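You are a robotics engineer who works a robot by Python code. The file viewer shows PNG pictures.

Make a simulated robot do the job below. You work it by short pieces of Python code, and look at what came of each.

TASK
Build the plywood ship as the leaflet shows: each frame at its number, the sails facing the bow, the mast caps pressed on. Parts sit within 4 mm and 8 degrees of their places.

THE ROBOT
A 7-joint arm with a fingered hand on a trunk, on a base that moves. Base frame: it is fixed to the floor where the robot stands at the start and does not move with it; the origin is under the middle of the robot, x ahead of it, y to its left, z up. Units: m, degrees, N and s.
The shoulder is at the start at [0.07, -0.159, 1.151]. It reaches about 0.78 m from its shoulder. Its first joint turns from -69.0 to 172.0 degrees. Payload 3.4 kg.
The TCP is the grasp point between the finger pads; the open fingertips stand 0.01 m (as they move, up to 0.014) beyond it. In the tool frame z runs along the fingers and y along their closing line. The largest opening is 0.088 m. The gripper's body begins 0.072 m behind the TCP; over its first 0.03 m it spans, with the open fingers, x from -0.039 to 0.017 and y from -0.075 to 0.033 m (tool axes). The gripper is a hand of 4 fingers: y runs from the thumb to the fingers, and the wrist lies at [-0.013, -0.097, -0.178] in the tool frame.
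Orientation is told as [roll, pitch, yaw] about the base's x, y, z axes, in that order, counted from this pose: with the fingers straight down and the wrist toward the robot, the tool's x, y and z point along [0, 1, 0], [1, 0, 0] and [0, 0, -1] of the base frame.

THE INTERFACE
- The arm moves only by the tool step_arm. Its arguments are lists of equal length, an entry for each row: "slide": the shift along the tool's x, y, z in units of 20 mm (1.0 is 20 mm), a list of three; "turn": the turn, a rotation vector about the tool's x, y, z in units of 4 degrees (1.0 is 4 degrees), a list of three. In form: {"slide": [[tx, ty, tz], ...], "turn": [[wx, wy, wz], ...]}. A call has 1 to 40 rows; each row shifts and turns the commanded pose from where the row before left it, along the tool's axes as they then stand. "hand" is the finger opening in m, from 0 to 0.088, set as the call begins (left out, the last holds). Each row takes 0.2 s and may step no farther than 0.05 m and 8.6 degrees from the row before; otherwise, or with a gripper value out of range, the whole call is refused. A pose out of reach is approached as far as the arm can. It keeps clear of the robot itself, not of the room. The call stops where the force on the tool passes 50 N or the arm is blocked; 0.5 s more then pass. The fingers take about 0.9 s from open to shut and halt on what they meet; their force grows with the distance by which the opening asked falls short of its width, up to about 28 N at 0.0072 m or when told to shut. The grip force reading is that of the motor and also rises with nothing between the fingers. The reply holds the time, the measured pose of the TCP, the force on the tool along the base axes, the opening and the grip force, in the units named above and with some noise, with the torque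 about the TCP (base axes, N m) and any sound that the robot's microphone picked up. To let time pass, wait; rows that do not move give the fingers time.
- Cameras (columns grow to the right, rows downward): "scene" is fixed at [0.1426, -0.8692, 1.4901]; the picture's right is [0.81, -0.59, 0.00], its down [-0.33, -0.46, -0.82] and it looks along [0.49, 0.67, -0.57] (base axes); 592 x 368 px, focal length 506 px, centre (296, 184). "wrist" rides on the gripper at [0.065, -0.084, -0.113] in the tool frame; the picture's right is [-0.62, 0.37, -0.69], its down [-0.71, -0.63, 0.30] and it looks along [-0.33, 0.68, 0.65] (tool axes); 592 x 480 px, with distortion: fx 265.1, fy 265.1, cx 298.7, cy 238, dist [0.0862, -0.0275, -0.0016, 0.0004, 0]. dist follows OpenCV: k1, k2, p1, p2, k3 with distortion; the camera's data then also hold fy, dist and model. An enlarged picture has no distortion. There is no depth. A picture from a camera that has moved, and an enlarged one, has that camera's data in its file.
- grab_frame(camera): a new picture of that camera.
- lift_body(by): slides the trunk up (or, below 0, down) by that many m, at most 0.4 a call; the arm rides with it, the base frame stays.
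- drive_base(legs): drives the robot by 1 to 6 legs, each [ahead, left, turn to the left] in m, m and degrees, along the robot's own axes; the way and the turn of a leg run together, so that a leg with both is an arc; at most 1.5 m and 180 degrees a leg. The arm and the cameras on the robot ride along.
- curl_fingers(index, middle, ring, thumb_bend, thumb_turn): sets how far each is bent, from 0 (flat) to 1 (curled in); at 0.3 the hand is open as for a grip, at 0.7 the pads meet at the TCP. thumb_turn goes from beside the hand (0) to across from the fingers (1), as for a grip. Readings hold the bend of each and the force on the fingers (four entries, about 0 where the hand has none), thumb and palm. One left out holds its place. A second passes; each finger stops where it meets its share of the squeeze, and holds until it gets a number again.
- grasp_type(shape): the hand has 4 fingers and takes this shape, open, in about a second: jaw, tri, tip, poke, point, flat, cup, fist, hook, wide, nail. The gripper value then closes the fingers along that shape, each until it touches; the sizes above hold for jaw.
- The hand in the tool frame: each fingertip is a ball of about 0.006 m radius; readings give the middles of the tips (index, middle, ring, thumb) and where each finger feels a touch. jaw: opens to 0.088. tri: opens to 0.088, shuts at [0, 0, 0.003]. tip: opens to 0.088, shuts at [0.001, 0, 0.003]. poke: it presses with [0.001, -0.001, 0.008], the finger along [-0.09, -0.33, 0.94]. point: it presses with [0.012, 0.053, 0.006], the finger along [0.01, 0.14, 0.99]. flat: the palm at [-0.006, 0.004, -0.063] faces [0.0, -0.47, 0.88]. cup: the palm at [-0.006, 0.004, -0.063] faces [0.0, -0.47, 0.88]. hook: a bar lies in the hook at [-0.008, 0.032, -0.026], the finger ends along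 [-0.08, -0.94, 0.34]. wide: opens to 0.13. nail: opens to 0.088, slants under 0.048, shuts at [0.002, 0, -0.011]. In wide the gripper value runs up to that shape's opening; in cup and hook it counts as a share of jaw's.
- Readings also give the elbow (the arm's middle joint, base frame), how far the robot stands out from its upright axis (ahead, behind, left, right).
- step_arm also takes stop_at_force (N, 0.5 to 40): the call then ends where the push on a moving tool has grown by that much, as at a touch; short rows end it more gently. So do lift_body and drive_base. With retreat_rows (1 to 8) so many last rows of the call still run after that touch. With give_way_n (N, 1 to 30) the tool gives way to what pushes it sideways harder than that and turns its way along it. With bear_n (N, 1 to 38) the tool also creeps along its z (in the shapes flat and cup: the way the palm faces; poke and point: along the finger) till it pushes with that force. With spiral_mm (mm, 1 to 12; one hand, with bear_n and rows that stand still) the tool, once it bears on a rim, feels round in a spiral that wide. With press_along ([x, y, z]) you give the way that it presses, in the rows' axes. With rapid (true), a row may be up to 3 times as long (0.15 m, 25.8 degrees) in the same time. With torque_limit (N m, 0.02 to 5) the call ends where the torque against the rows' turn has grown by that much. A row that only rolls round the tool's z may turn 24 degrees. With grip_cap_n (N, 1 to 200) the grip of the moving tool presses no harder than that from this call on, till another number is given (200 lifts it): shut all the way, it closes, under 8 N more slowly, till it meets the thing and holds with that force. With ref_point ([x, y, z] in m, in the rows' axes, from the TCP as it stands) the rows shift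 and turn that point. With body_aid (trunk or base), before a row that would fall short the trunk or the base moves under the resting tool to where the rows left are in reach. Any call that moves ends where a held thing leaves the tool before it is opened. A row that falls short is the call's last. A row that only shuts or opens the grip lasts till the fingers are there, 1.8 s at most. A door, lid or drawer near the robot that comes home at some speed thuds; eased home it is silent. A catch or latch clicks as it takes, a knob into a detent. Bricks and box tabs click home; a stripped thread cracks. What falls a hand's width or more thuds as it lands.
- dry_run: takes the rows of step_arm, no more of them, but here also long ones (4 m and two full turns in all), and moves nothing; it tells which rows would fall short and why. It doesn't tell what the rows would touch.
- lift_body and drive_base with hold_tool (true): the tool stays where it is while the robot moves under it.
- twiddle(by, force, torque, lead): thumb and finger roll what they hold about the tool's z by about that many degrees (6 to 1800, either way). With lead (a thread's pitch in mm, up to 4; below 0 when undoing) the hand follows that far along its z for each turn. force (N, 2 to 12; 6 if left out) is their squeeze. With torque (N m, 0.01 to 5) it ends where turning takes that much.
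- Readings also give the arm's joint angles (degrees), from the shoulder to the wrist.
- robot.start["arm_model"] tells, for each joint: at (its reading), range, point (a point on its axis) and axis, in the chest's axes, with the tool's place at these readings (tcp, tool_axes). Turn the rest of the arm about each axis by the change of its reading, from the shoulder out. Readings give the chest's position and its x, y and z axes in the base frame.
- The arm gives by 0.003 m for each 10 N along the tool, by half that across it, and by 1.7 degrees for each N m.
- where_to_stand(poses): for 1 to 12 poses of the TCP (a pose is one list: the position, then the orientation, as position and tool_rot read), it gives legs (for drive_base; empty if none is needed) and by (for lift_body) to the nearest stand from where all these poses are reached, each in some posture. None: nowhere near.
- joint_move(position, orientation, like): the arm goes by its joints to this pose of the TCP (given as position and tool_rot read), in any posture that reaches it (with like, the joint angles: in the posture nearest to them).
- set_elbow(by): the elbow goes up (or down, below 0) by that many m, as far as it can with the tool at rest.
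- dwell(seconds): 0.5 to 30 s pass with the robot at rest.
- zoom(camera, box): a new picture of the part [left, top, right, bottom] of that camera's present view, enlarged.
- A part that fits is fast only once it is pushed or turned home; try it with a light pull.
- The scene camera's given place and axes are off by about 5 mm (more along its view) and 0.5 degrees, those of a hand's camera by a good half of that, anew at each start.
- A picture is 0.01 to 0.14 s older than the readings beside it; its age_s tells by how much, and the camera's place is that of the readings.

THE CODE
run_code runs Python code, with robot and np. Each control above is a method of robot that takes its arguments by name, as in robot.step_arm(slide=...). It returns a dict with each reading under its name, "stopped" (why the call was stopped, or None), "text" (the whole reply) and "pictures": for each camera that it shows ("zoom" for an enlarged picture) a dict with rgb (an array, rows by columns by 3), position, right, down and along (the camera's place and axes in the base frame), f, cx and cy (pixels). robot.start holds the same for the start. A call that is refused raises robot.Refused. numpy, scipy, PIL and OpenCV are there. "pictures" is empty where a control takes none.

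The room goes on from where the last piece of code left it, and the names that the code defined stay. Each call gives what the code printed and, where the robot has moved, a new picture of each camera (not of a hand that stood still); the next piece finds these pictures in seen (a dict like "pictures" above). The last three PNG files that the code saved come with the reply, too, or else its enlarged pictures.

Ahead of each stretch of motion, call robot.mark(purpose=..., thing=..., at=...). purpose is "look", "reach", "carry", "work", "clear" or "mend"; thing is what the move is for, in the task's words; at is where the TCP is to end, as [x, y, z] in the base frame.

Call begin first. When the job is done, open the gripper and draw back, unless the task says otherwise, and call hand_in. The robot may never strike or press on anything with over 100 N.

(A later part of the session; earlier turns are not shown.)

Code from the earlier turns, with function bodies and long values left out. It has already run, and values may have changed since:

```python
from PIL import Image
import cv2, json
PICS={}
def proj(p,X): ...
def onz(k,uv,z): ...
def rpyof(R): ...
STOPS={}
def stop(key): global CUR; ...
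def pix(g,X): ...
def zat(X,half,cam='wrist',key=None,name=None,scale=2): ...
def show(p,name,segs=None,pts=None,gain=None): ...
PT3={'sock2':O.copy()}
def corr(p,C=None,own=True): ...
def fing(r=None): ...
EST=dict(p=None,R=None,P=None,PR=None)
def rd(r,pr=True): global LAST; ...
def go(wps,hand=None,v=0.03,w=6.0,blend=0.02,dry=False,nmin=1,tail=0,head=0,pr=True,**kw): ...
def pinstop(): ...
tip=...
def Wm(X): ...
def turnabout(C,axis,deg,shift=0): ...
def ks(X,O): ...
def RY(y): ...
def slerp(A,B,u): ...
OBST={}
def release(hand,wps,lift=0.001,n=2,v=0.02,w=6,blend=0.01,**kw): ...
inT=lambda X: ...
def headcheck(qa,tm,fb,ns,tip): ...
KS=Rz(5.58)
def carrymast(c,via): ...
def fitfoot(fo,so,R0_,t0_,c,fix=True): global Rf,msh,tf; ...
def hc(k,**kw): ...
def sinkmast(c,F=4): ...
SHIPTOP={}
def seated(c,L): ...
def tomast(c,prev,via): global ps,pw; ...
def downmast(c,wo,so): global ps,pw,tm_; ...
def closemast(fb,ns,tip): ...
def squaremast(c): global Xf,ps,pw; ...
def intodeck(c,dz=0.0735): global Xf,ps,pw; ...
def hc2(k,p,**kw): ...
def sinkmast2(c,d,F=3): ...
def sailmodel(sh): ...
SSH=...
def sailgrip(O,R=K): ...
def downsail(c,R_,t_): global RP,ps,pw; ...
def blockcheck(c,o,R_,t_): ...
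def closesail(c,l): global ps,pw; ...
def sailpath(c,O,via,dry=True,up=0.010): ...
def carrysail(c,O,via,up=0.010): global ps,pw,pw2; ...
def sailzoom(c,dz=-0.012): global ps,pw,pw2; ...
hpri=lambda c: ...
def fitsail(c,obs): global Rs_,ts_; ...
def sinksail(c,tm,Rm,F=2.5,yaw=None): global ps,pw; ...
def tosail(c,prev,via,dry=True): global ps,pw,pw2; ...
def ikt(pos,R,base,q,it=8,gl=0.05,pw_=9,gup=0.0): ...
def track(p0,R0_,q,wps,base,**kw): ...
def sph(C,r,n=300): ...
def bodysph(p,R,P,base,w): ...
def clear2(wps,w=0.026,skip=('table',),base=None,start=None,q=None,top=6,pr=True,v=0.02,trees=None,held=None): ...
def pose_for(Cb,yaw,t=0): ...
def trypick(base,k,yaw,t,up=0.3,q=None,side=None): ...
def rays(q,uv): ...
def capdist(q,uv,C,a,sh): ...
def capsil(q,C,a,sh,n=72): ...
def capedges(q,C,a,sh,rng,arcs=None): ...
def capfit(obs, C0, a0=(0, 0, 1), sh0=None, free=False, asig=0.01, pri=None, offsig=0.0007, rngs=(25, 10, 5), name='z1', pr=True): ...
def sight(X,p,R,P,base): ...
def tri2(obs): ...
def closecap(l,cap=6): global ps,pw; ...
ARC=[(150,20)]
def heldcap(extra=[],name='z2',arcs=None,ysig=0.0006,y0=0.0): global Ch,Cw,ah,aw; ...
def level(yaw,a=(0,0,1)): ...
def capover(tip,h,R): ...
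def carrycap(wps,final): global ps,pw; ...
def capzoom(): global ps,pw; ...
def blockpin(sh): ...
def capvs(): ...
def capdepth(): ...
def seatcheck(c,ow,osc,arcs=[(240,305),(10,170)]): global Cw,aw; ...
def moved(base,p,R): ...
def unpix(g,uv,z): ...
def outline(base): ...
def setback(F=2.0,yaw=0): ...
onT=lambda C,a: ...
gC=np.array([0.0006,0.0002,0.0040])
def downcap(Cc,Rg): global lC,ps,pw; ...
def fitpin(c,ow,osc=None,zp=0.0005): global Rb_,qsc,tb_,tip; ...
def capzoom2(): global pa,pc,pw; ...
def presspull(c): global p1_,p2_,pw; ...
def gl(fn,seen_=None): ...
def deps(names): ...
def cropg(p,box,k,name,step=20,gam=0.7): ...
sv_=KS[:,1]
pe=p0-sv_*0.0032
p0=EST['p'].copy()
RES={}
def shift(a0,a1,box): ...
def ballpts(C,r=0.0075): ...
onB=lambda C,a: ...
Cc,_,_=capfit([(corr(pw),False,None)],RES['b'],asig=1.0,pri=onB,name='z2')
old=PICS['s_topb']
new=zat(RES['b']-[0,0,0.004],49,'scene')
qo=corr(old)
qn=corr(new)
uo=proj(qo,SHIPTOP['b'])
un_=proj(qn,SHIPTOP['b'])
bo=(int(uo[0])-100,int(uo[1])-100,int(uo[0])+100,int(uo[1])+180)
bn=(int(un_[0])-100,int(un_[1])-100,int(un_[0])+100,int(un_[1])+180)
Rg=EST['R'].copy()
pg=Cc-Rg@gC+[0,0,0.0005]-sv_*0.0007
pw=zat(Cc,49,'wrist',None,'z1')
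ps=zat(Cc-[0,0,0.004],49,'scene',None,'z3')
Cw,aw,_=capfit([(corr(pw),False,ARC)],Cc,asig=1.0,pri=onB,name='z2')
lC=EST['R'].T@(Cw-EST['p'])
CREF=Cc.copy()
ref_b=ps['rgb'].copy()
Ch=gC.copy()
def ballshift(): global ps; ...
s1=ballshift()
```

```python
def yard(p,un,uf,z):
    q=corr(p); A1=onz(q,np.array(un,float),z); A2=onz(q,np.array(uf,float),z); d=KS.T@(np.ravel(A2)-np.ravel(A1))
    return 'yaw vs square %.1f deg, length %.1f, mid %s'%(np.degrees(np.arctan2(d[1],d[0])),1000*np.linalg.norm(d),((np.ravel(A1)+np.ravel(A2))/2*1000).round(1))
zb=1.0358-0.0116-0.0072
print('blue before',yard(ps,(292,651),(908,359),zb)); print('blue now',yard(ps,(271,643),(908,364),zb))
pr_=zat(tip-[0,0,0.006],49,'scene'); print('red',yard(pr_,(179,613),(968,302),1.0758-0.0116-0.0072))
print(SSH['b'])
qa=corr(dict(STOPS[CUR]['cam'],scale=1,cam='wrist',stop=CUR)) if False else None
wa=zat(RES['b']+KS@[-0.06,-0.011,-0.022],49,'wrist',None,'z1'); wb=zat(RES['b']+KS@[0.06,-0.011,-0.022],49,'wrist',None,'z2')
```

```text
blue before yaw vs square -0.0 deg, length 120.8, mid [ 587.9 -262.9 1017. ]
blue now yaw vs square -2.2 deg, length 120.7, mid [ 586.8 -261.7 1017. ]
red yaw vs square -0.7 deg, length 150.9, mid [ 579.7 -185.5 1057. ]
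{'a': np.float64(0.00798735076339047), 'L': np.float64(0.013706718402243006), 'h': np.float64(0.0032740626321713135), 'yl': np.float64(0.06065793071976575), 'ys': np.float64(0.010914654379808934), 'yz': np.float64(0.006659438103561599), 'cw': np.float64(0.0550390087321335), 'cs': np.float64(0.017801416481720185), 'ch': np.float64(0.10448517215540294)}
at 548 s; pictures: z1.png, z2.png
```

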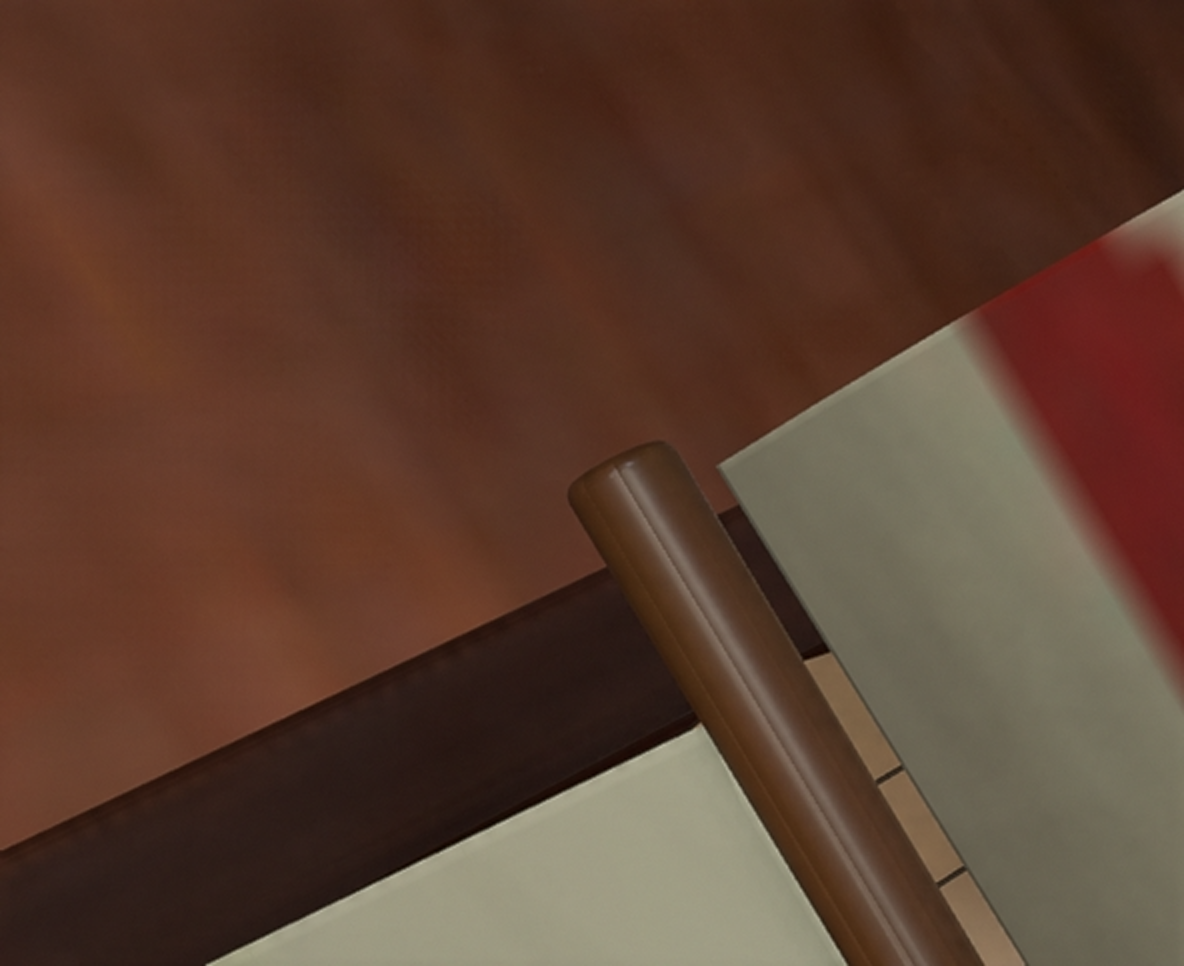

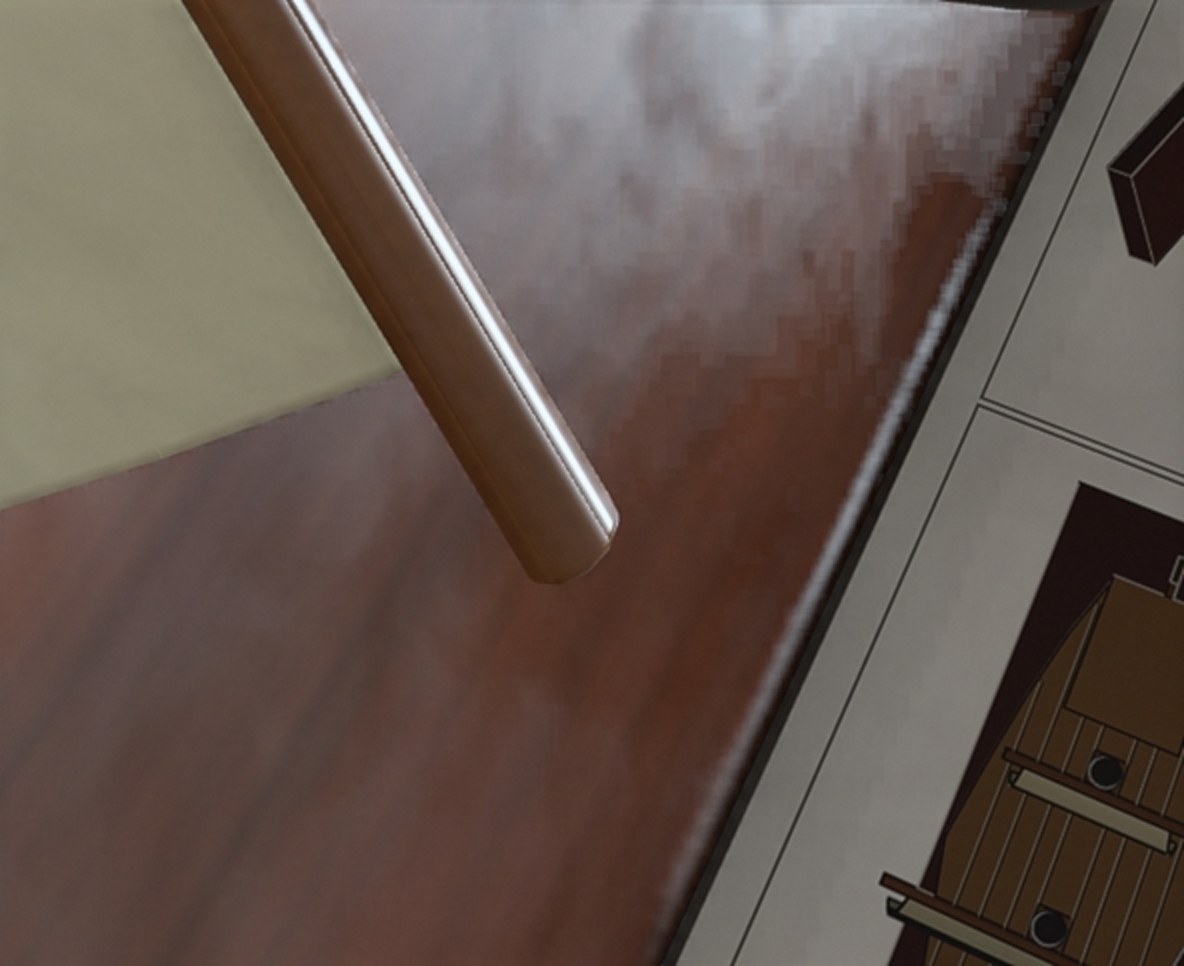

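```python
w_=turnabout(Wm(Ch),[0,0,1],2.0,sv_*0.0055+KS[:,0]*0.0002); print(ks(w_[0],EST['p']),rpyof(w_[1]))
robot.mark(purpose='work',thing='mast',at=w_[0].round(4).tolist())
r=go([w_],v=0.0016,w=1.0,blend=0.0003,stop_at_force=2.5); fing(); pinstop(); s2=ballshift()
```

```text
[0.2 5.5 0. ] [ -1.8395  -5.011  112.4223]
t 549.4 stop:  | F [-0.2, -1.0, -0.6] M [-0.05, 0.02, -0.03] w 0.0078 gf 3.8 ff [4.2, 0.0, 0.1, 0.0, 4.3, 0.0] q [120, 70, 86, 130, -46, -64, -33]
   extra {'touch': [[-0.0004, 0.0062, 0.0028], None, None, [0.001, -0.0072, 0.0039]]}
    w208 est [ 0.5873 -0.2439  1.0441] [ -1.85  -5.03 112.39] inn [-0.2  0.5  0.5]
   tips [[0.0005, 0.0109, 0.0041], [-0.0066, -0.003, -0.0459], [-0.0211, -0.0052, -0.0509], [0.0003, -0.0117, 0.0027]] ff [4.2, 0.0, 0.1, 0.0, 4.3, 0.0] {'touch': [[-0.0004, 0.0062, 0.0028], None, None, [0.001, -0.0072, 0.0039]]}
block shift px -36 -18 match 0.69 => s 7.9 mm
at 549 s; pictures: scene, wrist, z3.png
```

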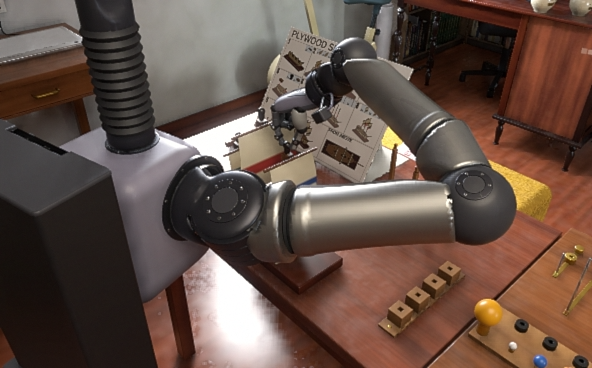

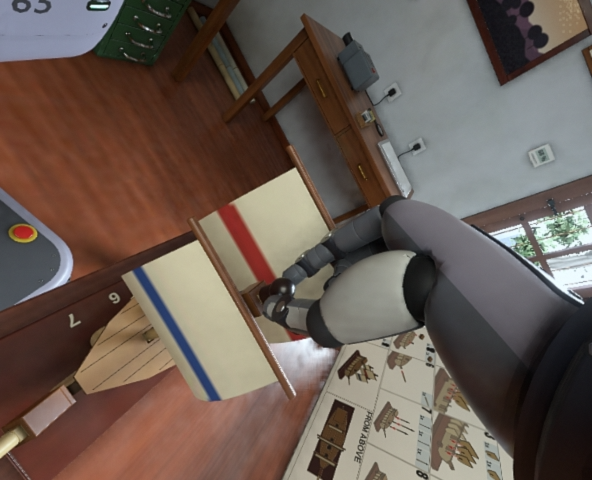

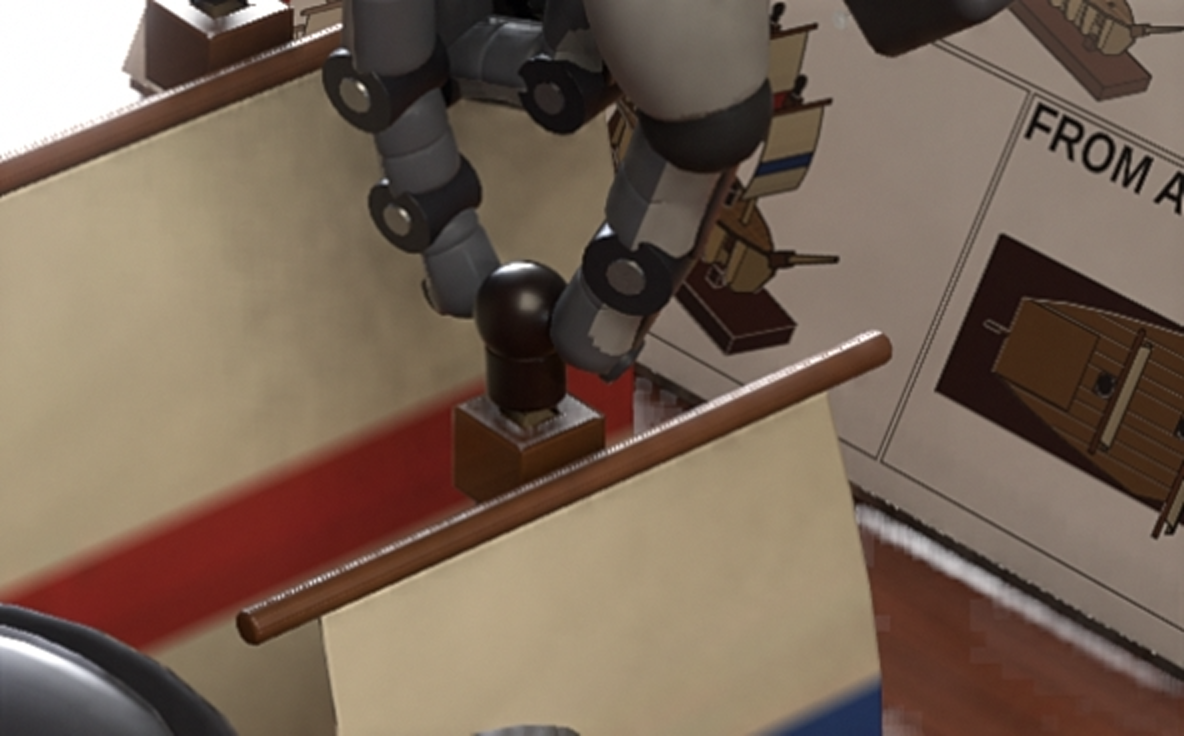

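```python
print('blue',yard(ps,(249,628),(882,346),zb))
p0=EST['p'].copy(); pe=p0-sv_*0.0034+KS[:,0]*0.0002
robot.mark(purpose='work',thing='mast',at=pe.round(4).tolist())
go([(pe-[0,0,0.0002],None)],v=0.0016,blend=0.0003); pinstop(); s3=ballshift()
p0=EST['p'].copy(); Ra=EST['R'].copy()
wps=[(p0+[0,0,0.03],Ra),(p0+[0.012,-0.012,0.075],Ra)]
print(clear2(wps,0.028,skip=('table','shipb'),pr=False)[4])
robot.mark(purpose='clear',thing='mast cap',at=wps[-1][0].round(4).tolist())
r=release(0.028,wps,lift=0.0005,n=2,v=0.016); fing(); pinstop(); s4=ballshift()
pw=zat(RES['b'],49,'wrist',None,'z1')
```

```text
blue yaw vs square -1.5 deg, length 121.3, mid [ 586.7 -256.  1017. ]
t 550.6 stop:  | F [0.3, 1.2, 2.5] M [0.03, -0.04, 0.01] w 0.0069 gf 6.2 ff [5.9, 0.1, 0.1, 0.0, 5.9, 0.1] q [120, 70, 86, 130, -46, -64, -34]
   extra {'touch': [[-0.0001, 0.0073, 0.004], None, None, [0.0006, -0.0072, 0.0026]]}
    w209 est [ 0.5878 -0.2472  1.0438] [ -1.87  -5.07 112.35] inn [-0.2  0.6 -0.1]
block shift px -24 -10 match 0.79 => s 5.3 mm
err 0.0000 margin 14 q [126, 67, 91, 119, -38, -75, -34] el [0.57, -0.62, 1.17] | bsail 17 (thumb 0.00), rsail 27 (indD 0.00), rcap 33 (indP 0.00), shipr 35 (indD 0.00), gcap 125 (ind 0.00), gsail 131 (ind 0.00)
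t 554.1 stop:  | F [0.2, 0.0, -0.2] M [0.0, 0.03, 0.0] w 0.0284 gf 0.1 ff [0.0, 0.0, 0.0, 0.0, 0.0, 0.1] q [127, 67, 90, 120, -38, -74, -33]
    w210 est [ 0.5993 -0.2594  1.1187] [ -1.87  -5.11 112.31] inn [-1.4 -0.5 -0.5]
   tips [[0.0, 0.0214, 0.003], [-0.0084, -0.004, -0.04], [-0.0206, -0.0059, -0.0458], [-0.0005, -0.0209, 0.0026]] ff [0.0, 0.0, 0.0, 0.0, 0.0, 0.1] {}
block shift px -18 -10 match 0.86 => s 4.0 mm
at 554 s; pictures: scene, wrist, z3.png, z1.png
```

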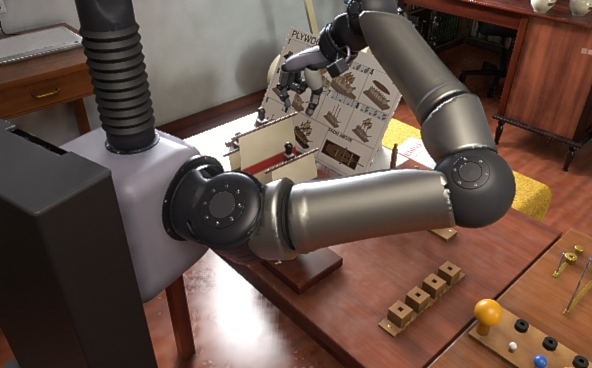

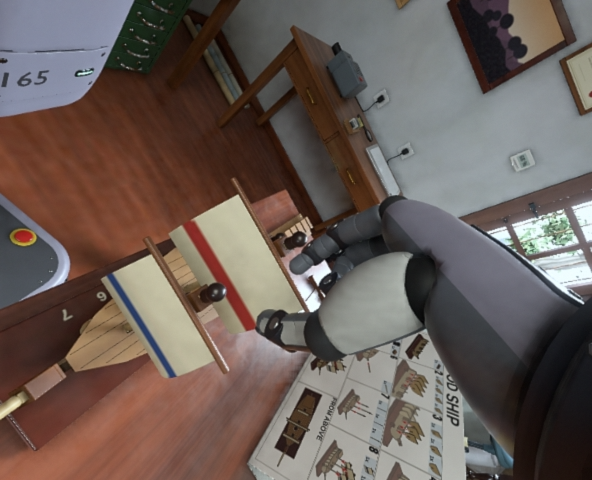

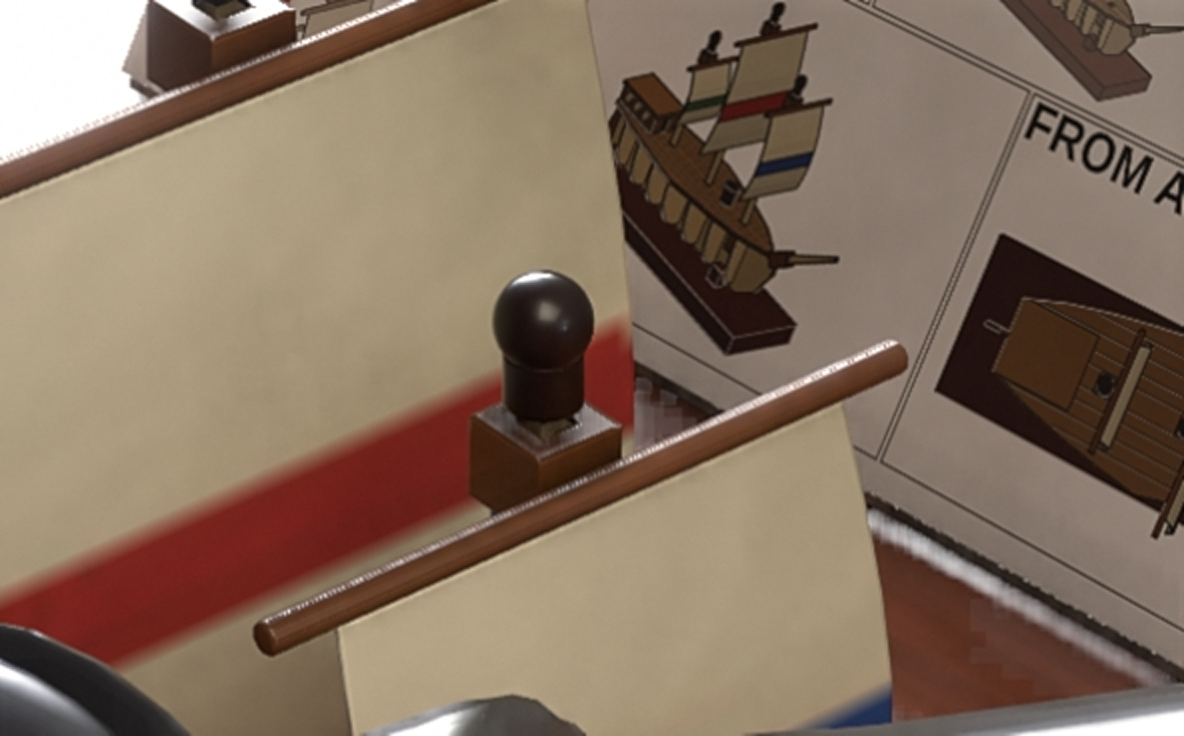

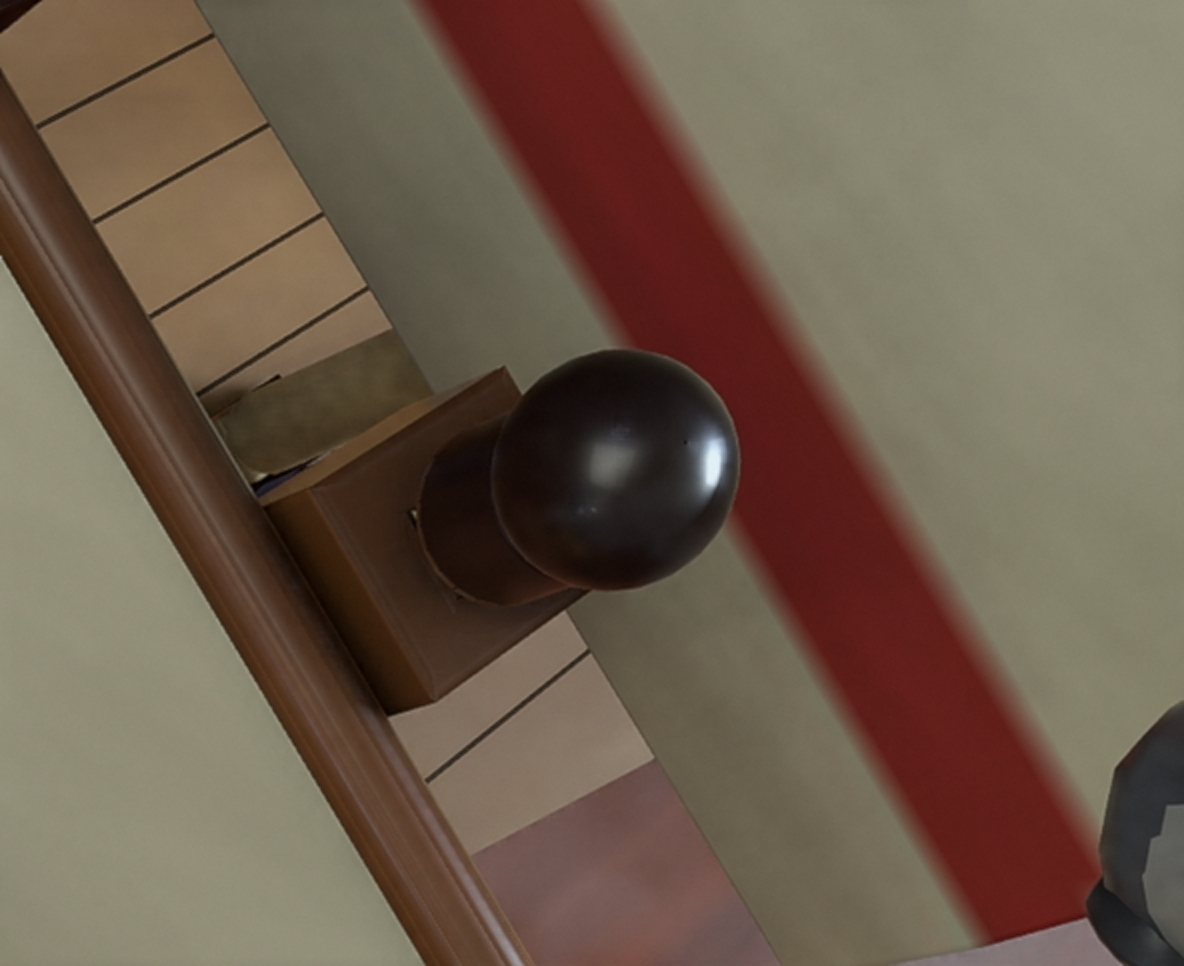

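```python
def scene_ball(c,arcs=None,name=None):
    b=zat(RES[c]-[0,0,0.004],49,'scene'); z=RES[c][2]
    C,ax,_=capfit([(corr(b),False,arcs)],RES[c]+(sv_*0.0037 if c=='b' else 0),asig=1.0,pri=lambda C,a:[(C[2]-z)/0.0001],rngs=(20,10,5),name=name,pr=False)
    C_old,_,_=capfit([(corr(PICS['fin_s'+c]),False,arcs)],RES[c],asig=1.0,pri=lambda C,a:[(C[2]-z)/0.0001],rngs=(20,10,5),name=None,pr=False)
    print(c,'moved',ks(C,C_old),'=> vs upright',ks(RES[c]+C-C_old,SHIPTOP[c])); return b
br=scene_ball('r',name='z2'); bb=scene_ball('b'); bg=scene_ball('g',[(170,330)])
Image.fromarray(np.vstack([np.hstack([PICS['fin_sr']['rgb'],br['rgb']]),np.hstack([PICS['fin_sg']['rgb'],bg['rgb']])])).save('z1.png')
print('red px',shift(PICS['fin_sr']['rgb'],br['rgb'],(235,130,320,240)))
```

```text
r moved [-0.  -1.2  0. ] => vs upright [ 0.1 -3.   3.9]
b moved [-0.7  3.3 -0. ] => vs upright [-0.  -0.6  3.7]
g moved [ 0.2 -0.  -0. ] => vs upright [ 0.1 -2.8  3.6]
red px [ 0.9688 -0.2192]
at 554 s; pictures: z2.png, z1.png
```

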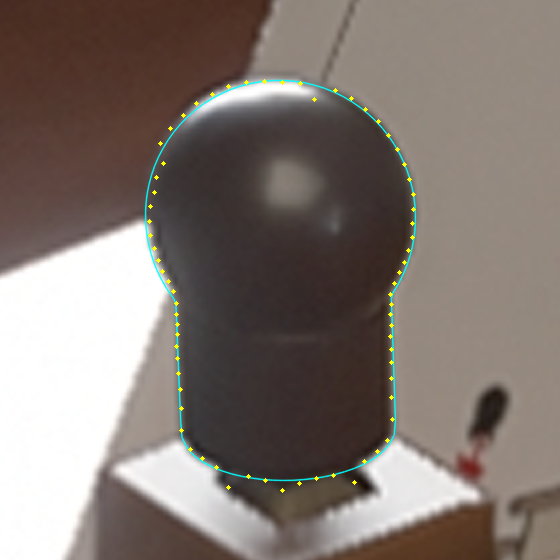

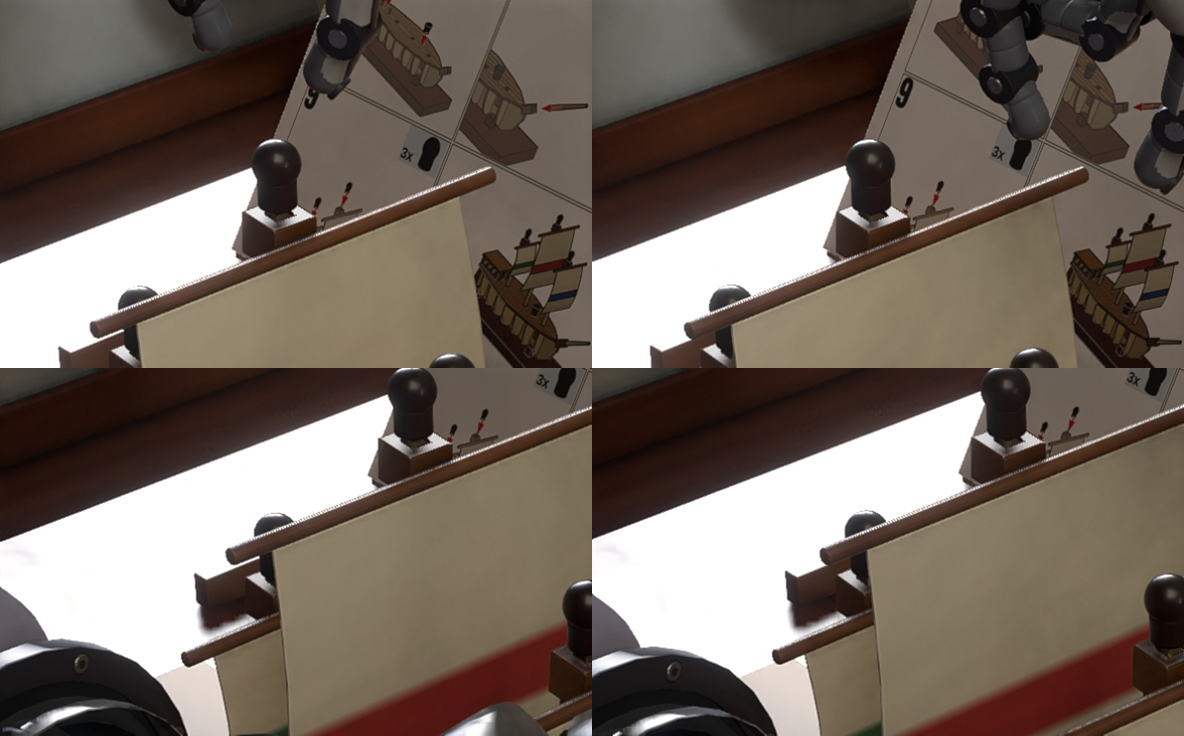

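```python
pa=EST['p'].copy(); Ra=EST['R'].copy(); Rf_=RY(122); pf=np.array([0.76,-0.28,1.15])
wps=[(pa+[0.04,-0.012,0.025],slerp(Ra,Rf_,0.25)),(pf,Rf_)]
o_=clear2(wps,0.088,top=6); go(wps,dry=True)
assert o_[3]>0.012 and o_[1]<0.001
robot.mark(purpose='clear',thing='ship',at=pf.tolist())
r=go(wps,hand=0.088,v=0.025,blend=0.02); fing(); pinstop()
br=scene_ball('r')
g_=STOPS[CUR]['cam']; u_=pix(g_,np.array([0.582,-0.18,0.9])); print(u_)
pw=zat(np.array([0.582,-0.18,0.92]),130,'wrist',None,'z1')
```

```text
err 0.0000 margin 13 q [121, 45, 86, 68, -39, -102, -64] el [0.62, -0.53, 1.2] | rcap 46 (ind 0.00), shipr 54 (ind 0.00), rsail 60 (ind 0.00), shipb 76 (ind 0.00), bsail 96 (ind 0.00), gcap 156 (ind 0.00)
8 every row is in reach

t 556.7 stop:  | F [-0.2, -0.8, -0.7] M [0.02, -0.02, -0.01] w 0.0841 gf 0.1 ff [0.0, 0.0, 0.0, 0.0, 0.0, 0.0] q [120, 45, 88, 68, -39, -102, -63]
    w211 est [ 0.7601 -0.2796  1.1512] [  0.09  -0.09 121.9 ] inn [0.2 0.7 2. ]
   tips [[-0.0004, 0.0465, 0.0027], [-0.0084, -0.004, -0.04], [-0.0206, -0.0059, -0.0458], [-0.0004, -0.0507, 0.0003]] ff [0.0, 0.0, 0.0, 0.0, 0.0, 0.0] {}
r moved [-0.  -1.2  0. ] => vs upright [ 0.1 -3.   3.9]
[181.3391 186.6864]
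at 557 s; pictures: scene, wrist, z1.png
```

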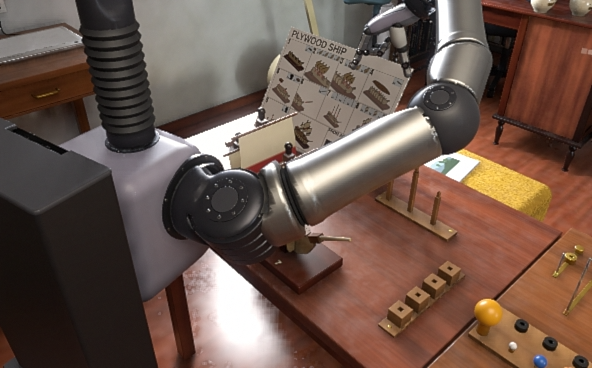

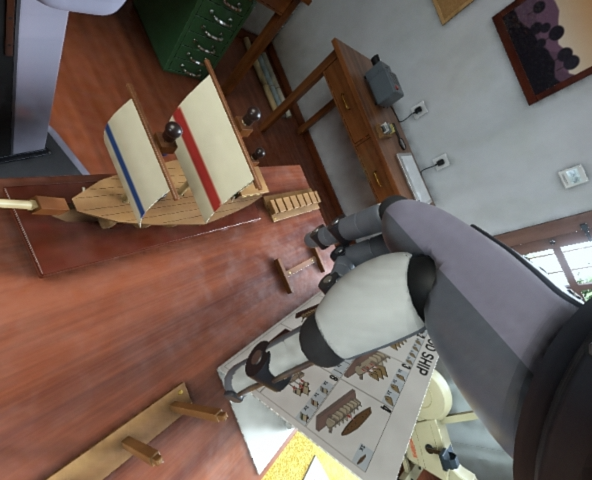

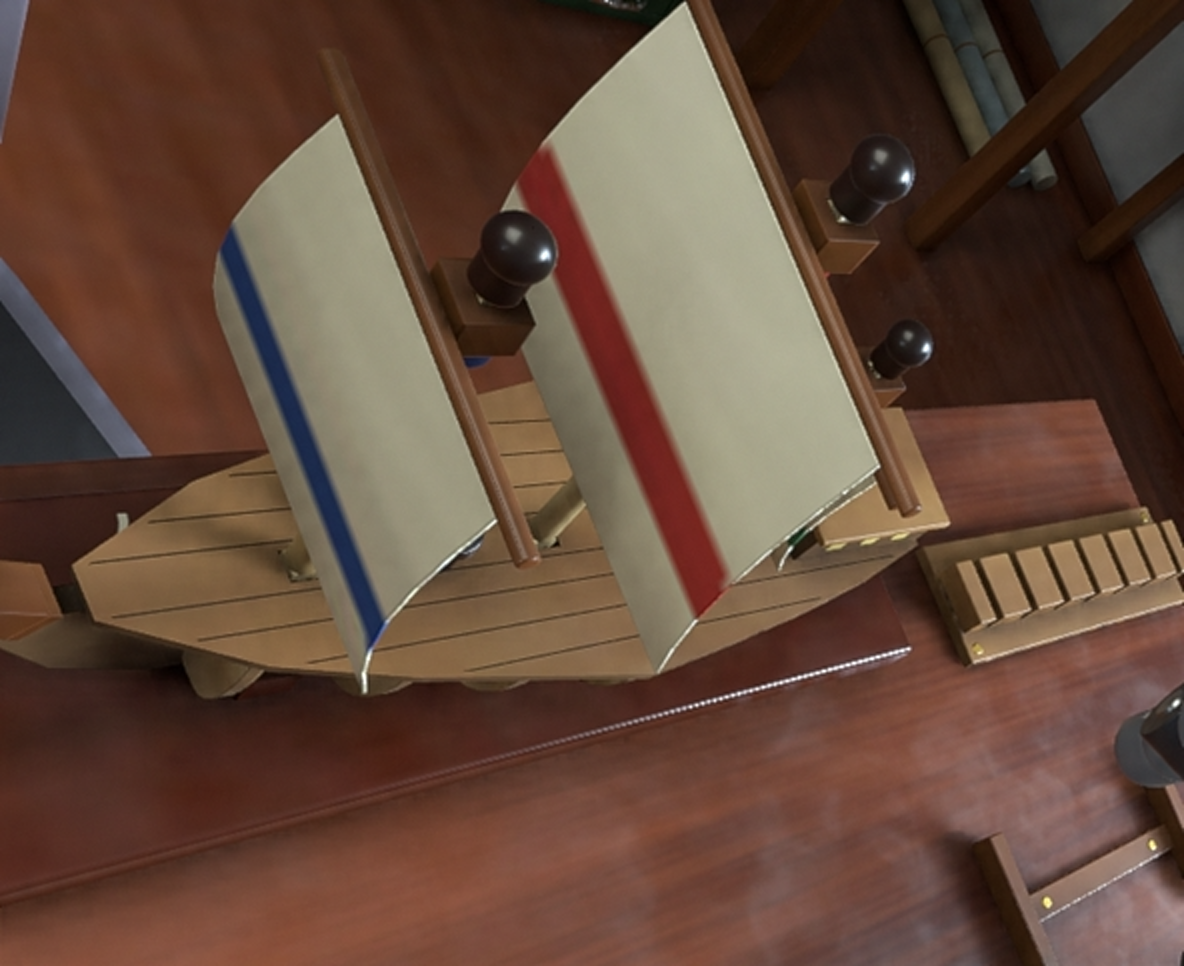

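```python
a=zat(np.array([0.60,-0.35,0.87]),60,'scene'); b=zat(np.array([0.595,-0.33,0.87]),60,'wrist')
now=robot.grab_frame(camera='scene')['pictures']['scene']['rgb']
Image.fromarray(np.vstack([np.hstack([PICS['s0']['rgb'],now]),np.hstack([a['rgb'],cv2.resize(b['rgb'],(592,483))[:368]])])).save('z1.png')
show(PICS['w88_leaf'],'z2')
lf=robot.zoom(camera='scene',box=[255,25,415,150])['pictures']['zoom']['rgb']
Image.fromarray(cv2.resize(lf,None,fx=2,fy=2,interpolation=cv2.INTER_CUBIC)).save('z3.png')
print([k for k in PICS if 'leaf' in k or k.startswith('l')])
```

```text
['l5', 'w88_leaf', 's88_leaf']
at 557 s; pictures: z1.png, z2.png, z3.png
```

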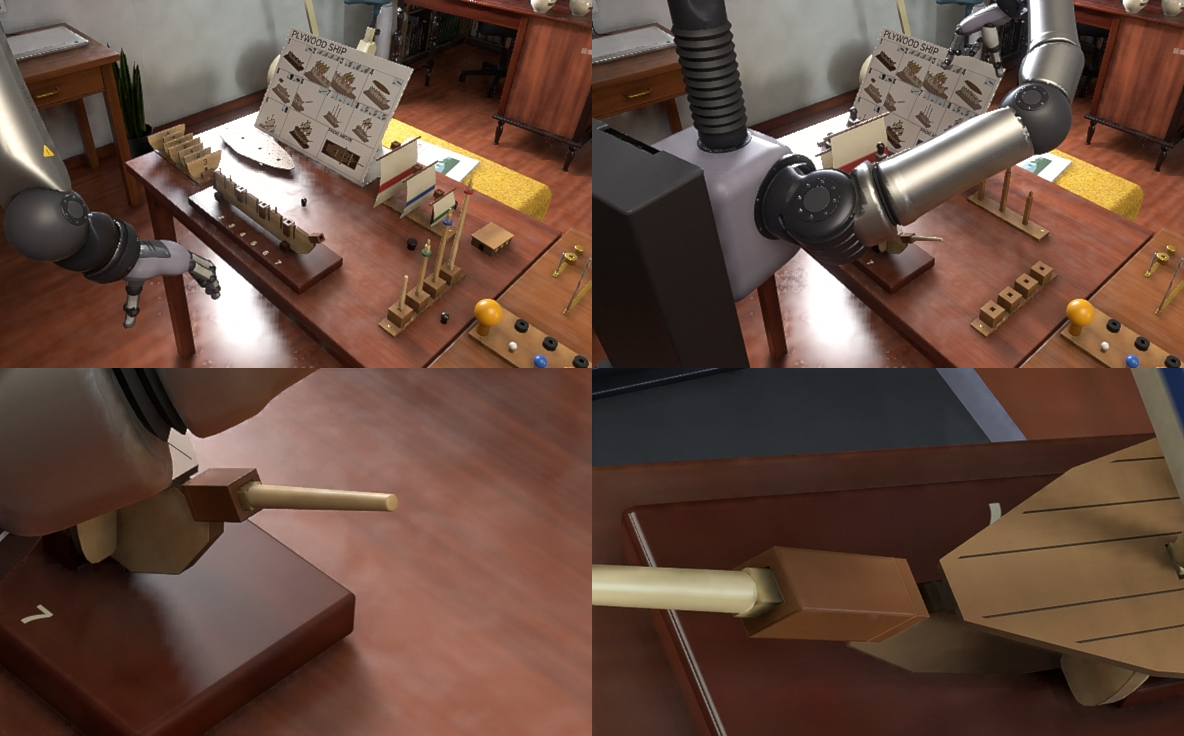

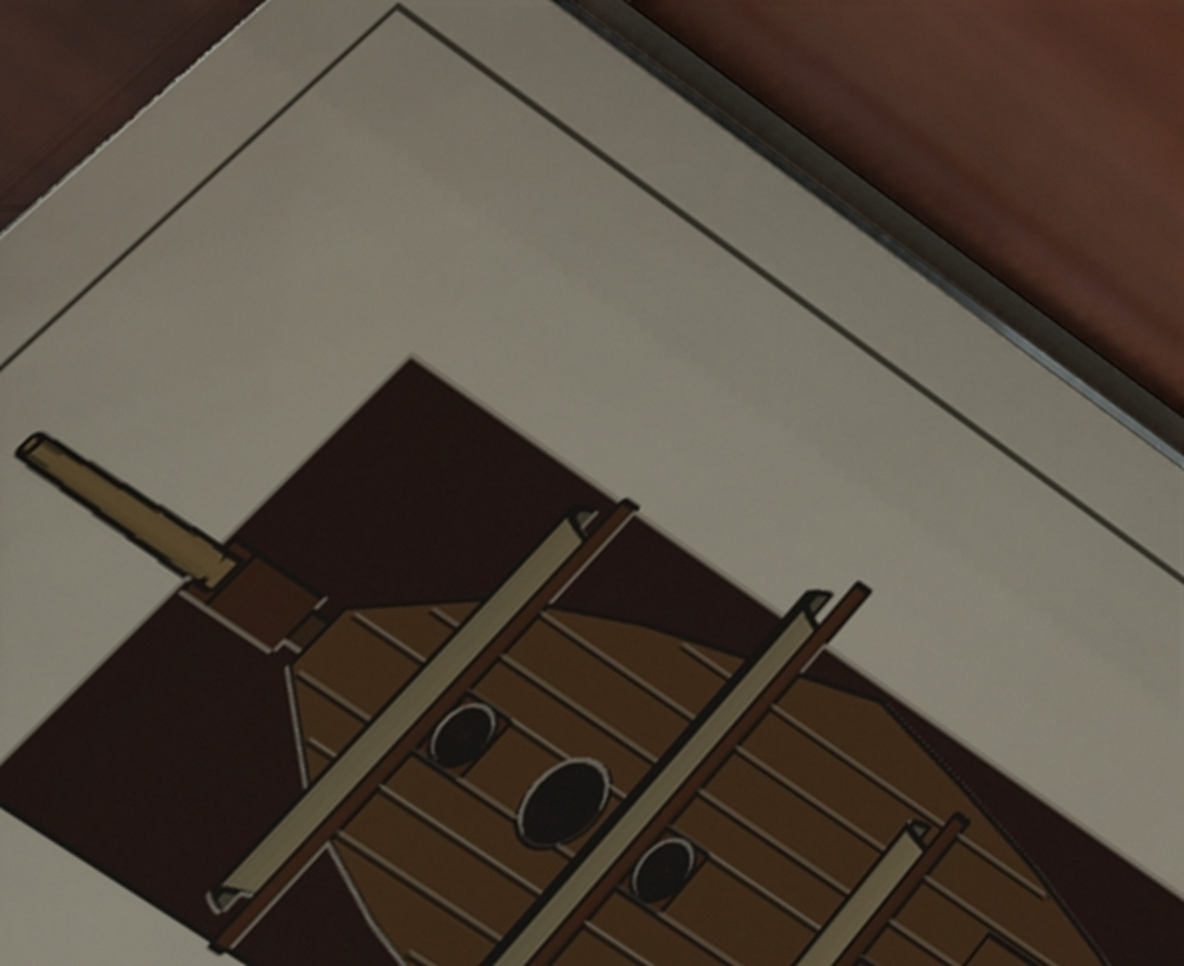

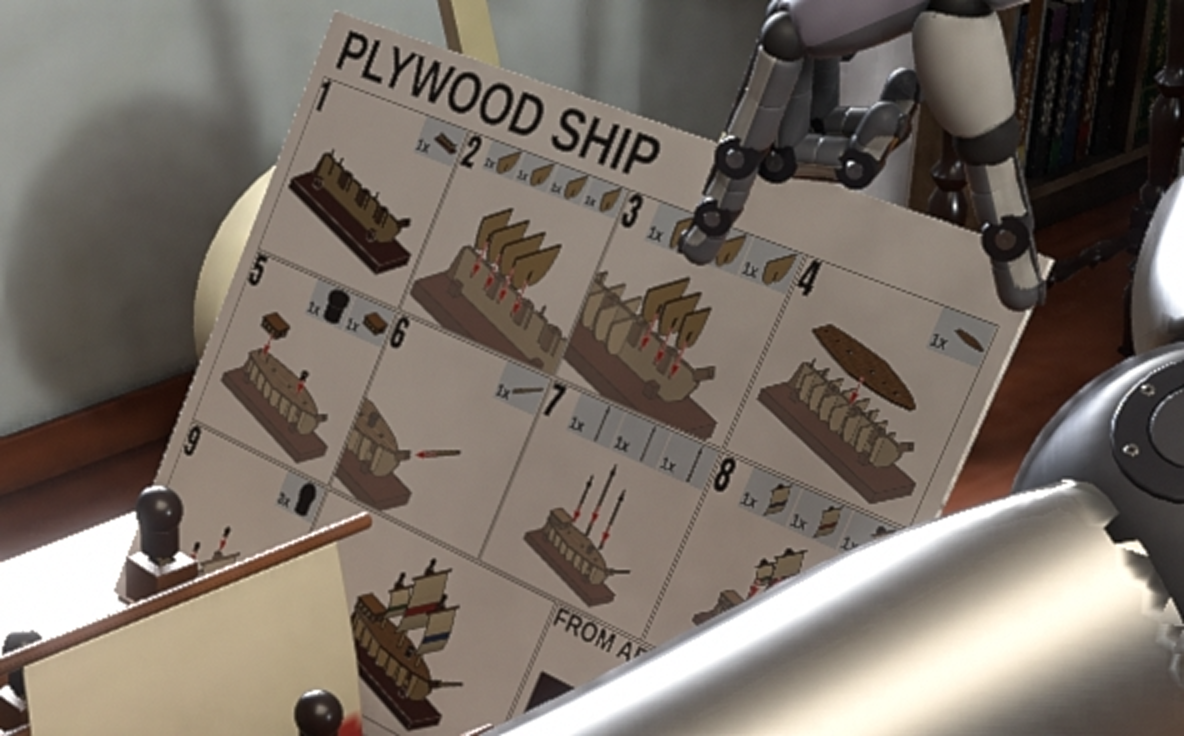

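```python
P_=OBST['bowsprit']; tipb=P_[P_[:,1].argmin()]; print('bowsprit tip earlier',tipb.round(4),'projects to',(proj(corr(a),tipb)).round(),'seen about',(2*391,2*(502-368)))
for k in ('kds2','kds3'): print(k,proj(corr(pw),PT3[k]).round())
sg=zat(RES['g']-[0,0,0.004],49,'scene',None,'z1')
print('blue',yard(ps,(266,638),(898,356),zb))
sr=zat(tip-[0,0,0.006],49,'scene',None,'z2')
print('green earlier fit',SSH['g']['yl'])
q_=corr(sg); print('green near yard end, square would be at',proj(q_,RES['g']+KS@[-SSH['g']['yl'],-0.0114,-0.0225]).round())
```

```text
bowsprit tip earlier [ 0.6021 -0.4043  0.9256] projects to [785. 272.] seen about (782, 268)
kds2 [545. 536.]
kds3 [307. 566.]
blue yaw vs square -1.6 deg, length 120.9, mid [ 587.  -259.6 1017. ]
green earlier fit 0.04555820642634369
green near yard end, square would be at [375. 574.]
at 557 s; pictures: z1.png, z2.png
```

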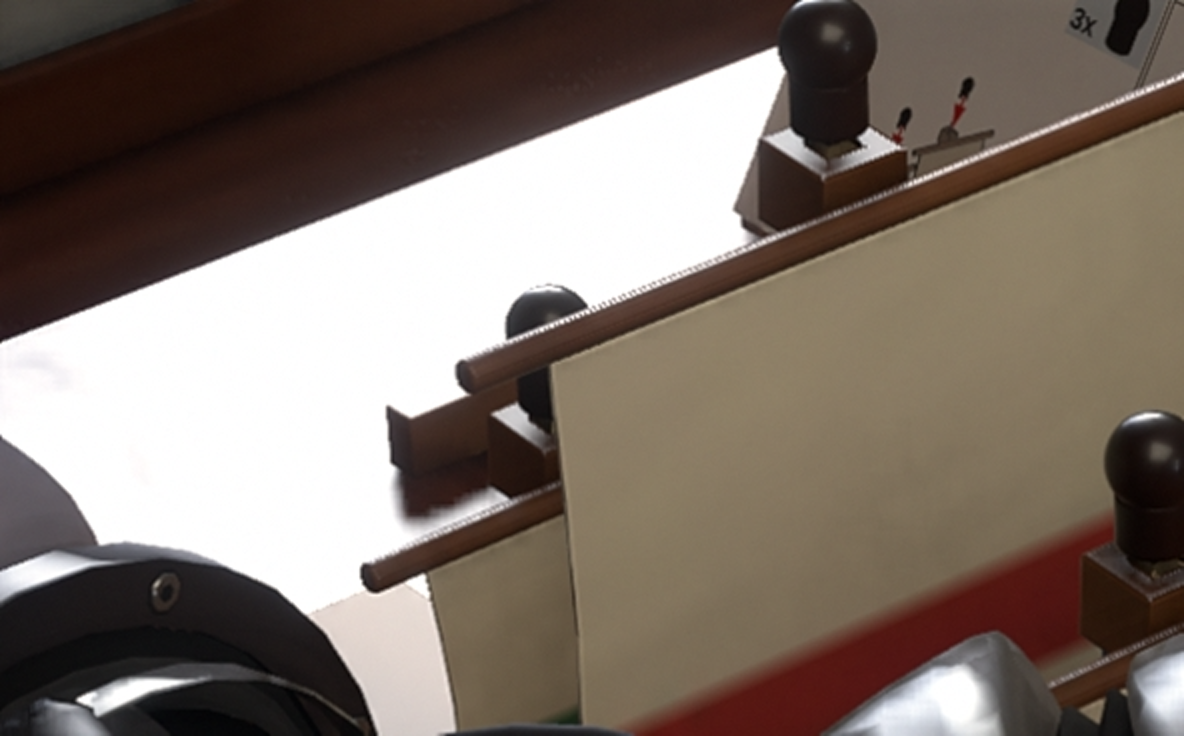

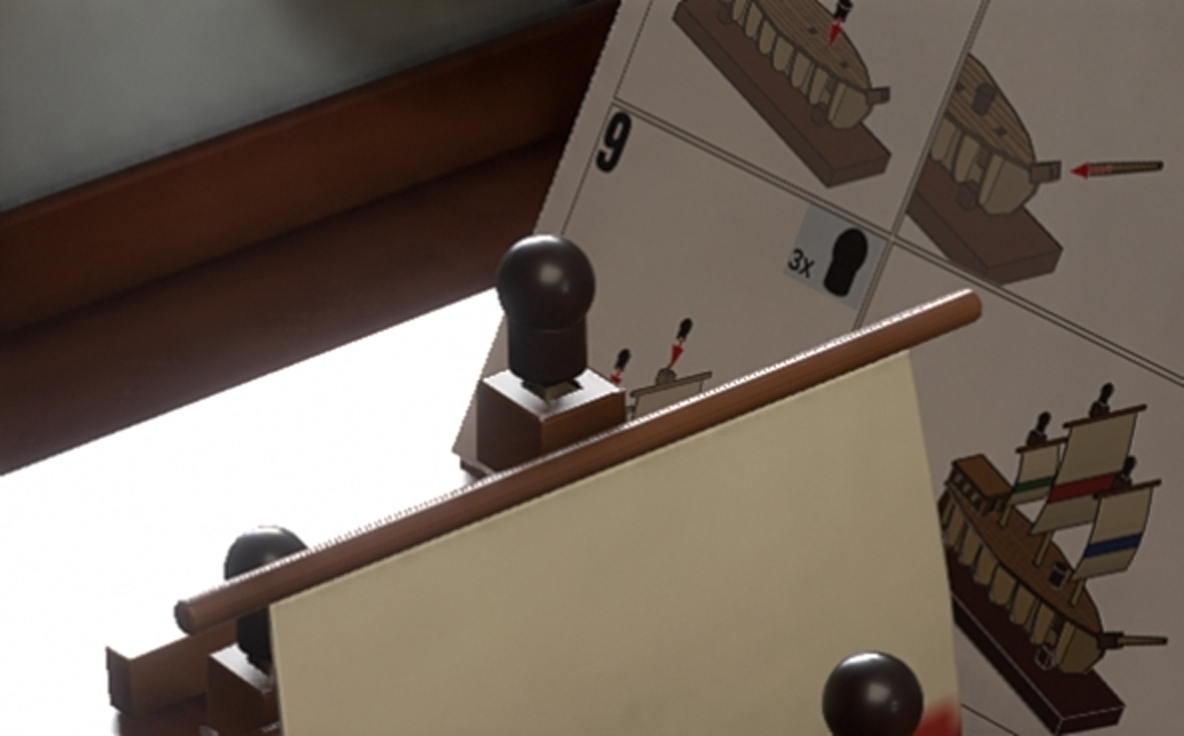

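Request:
hand_in()

```text
Handed in.
```

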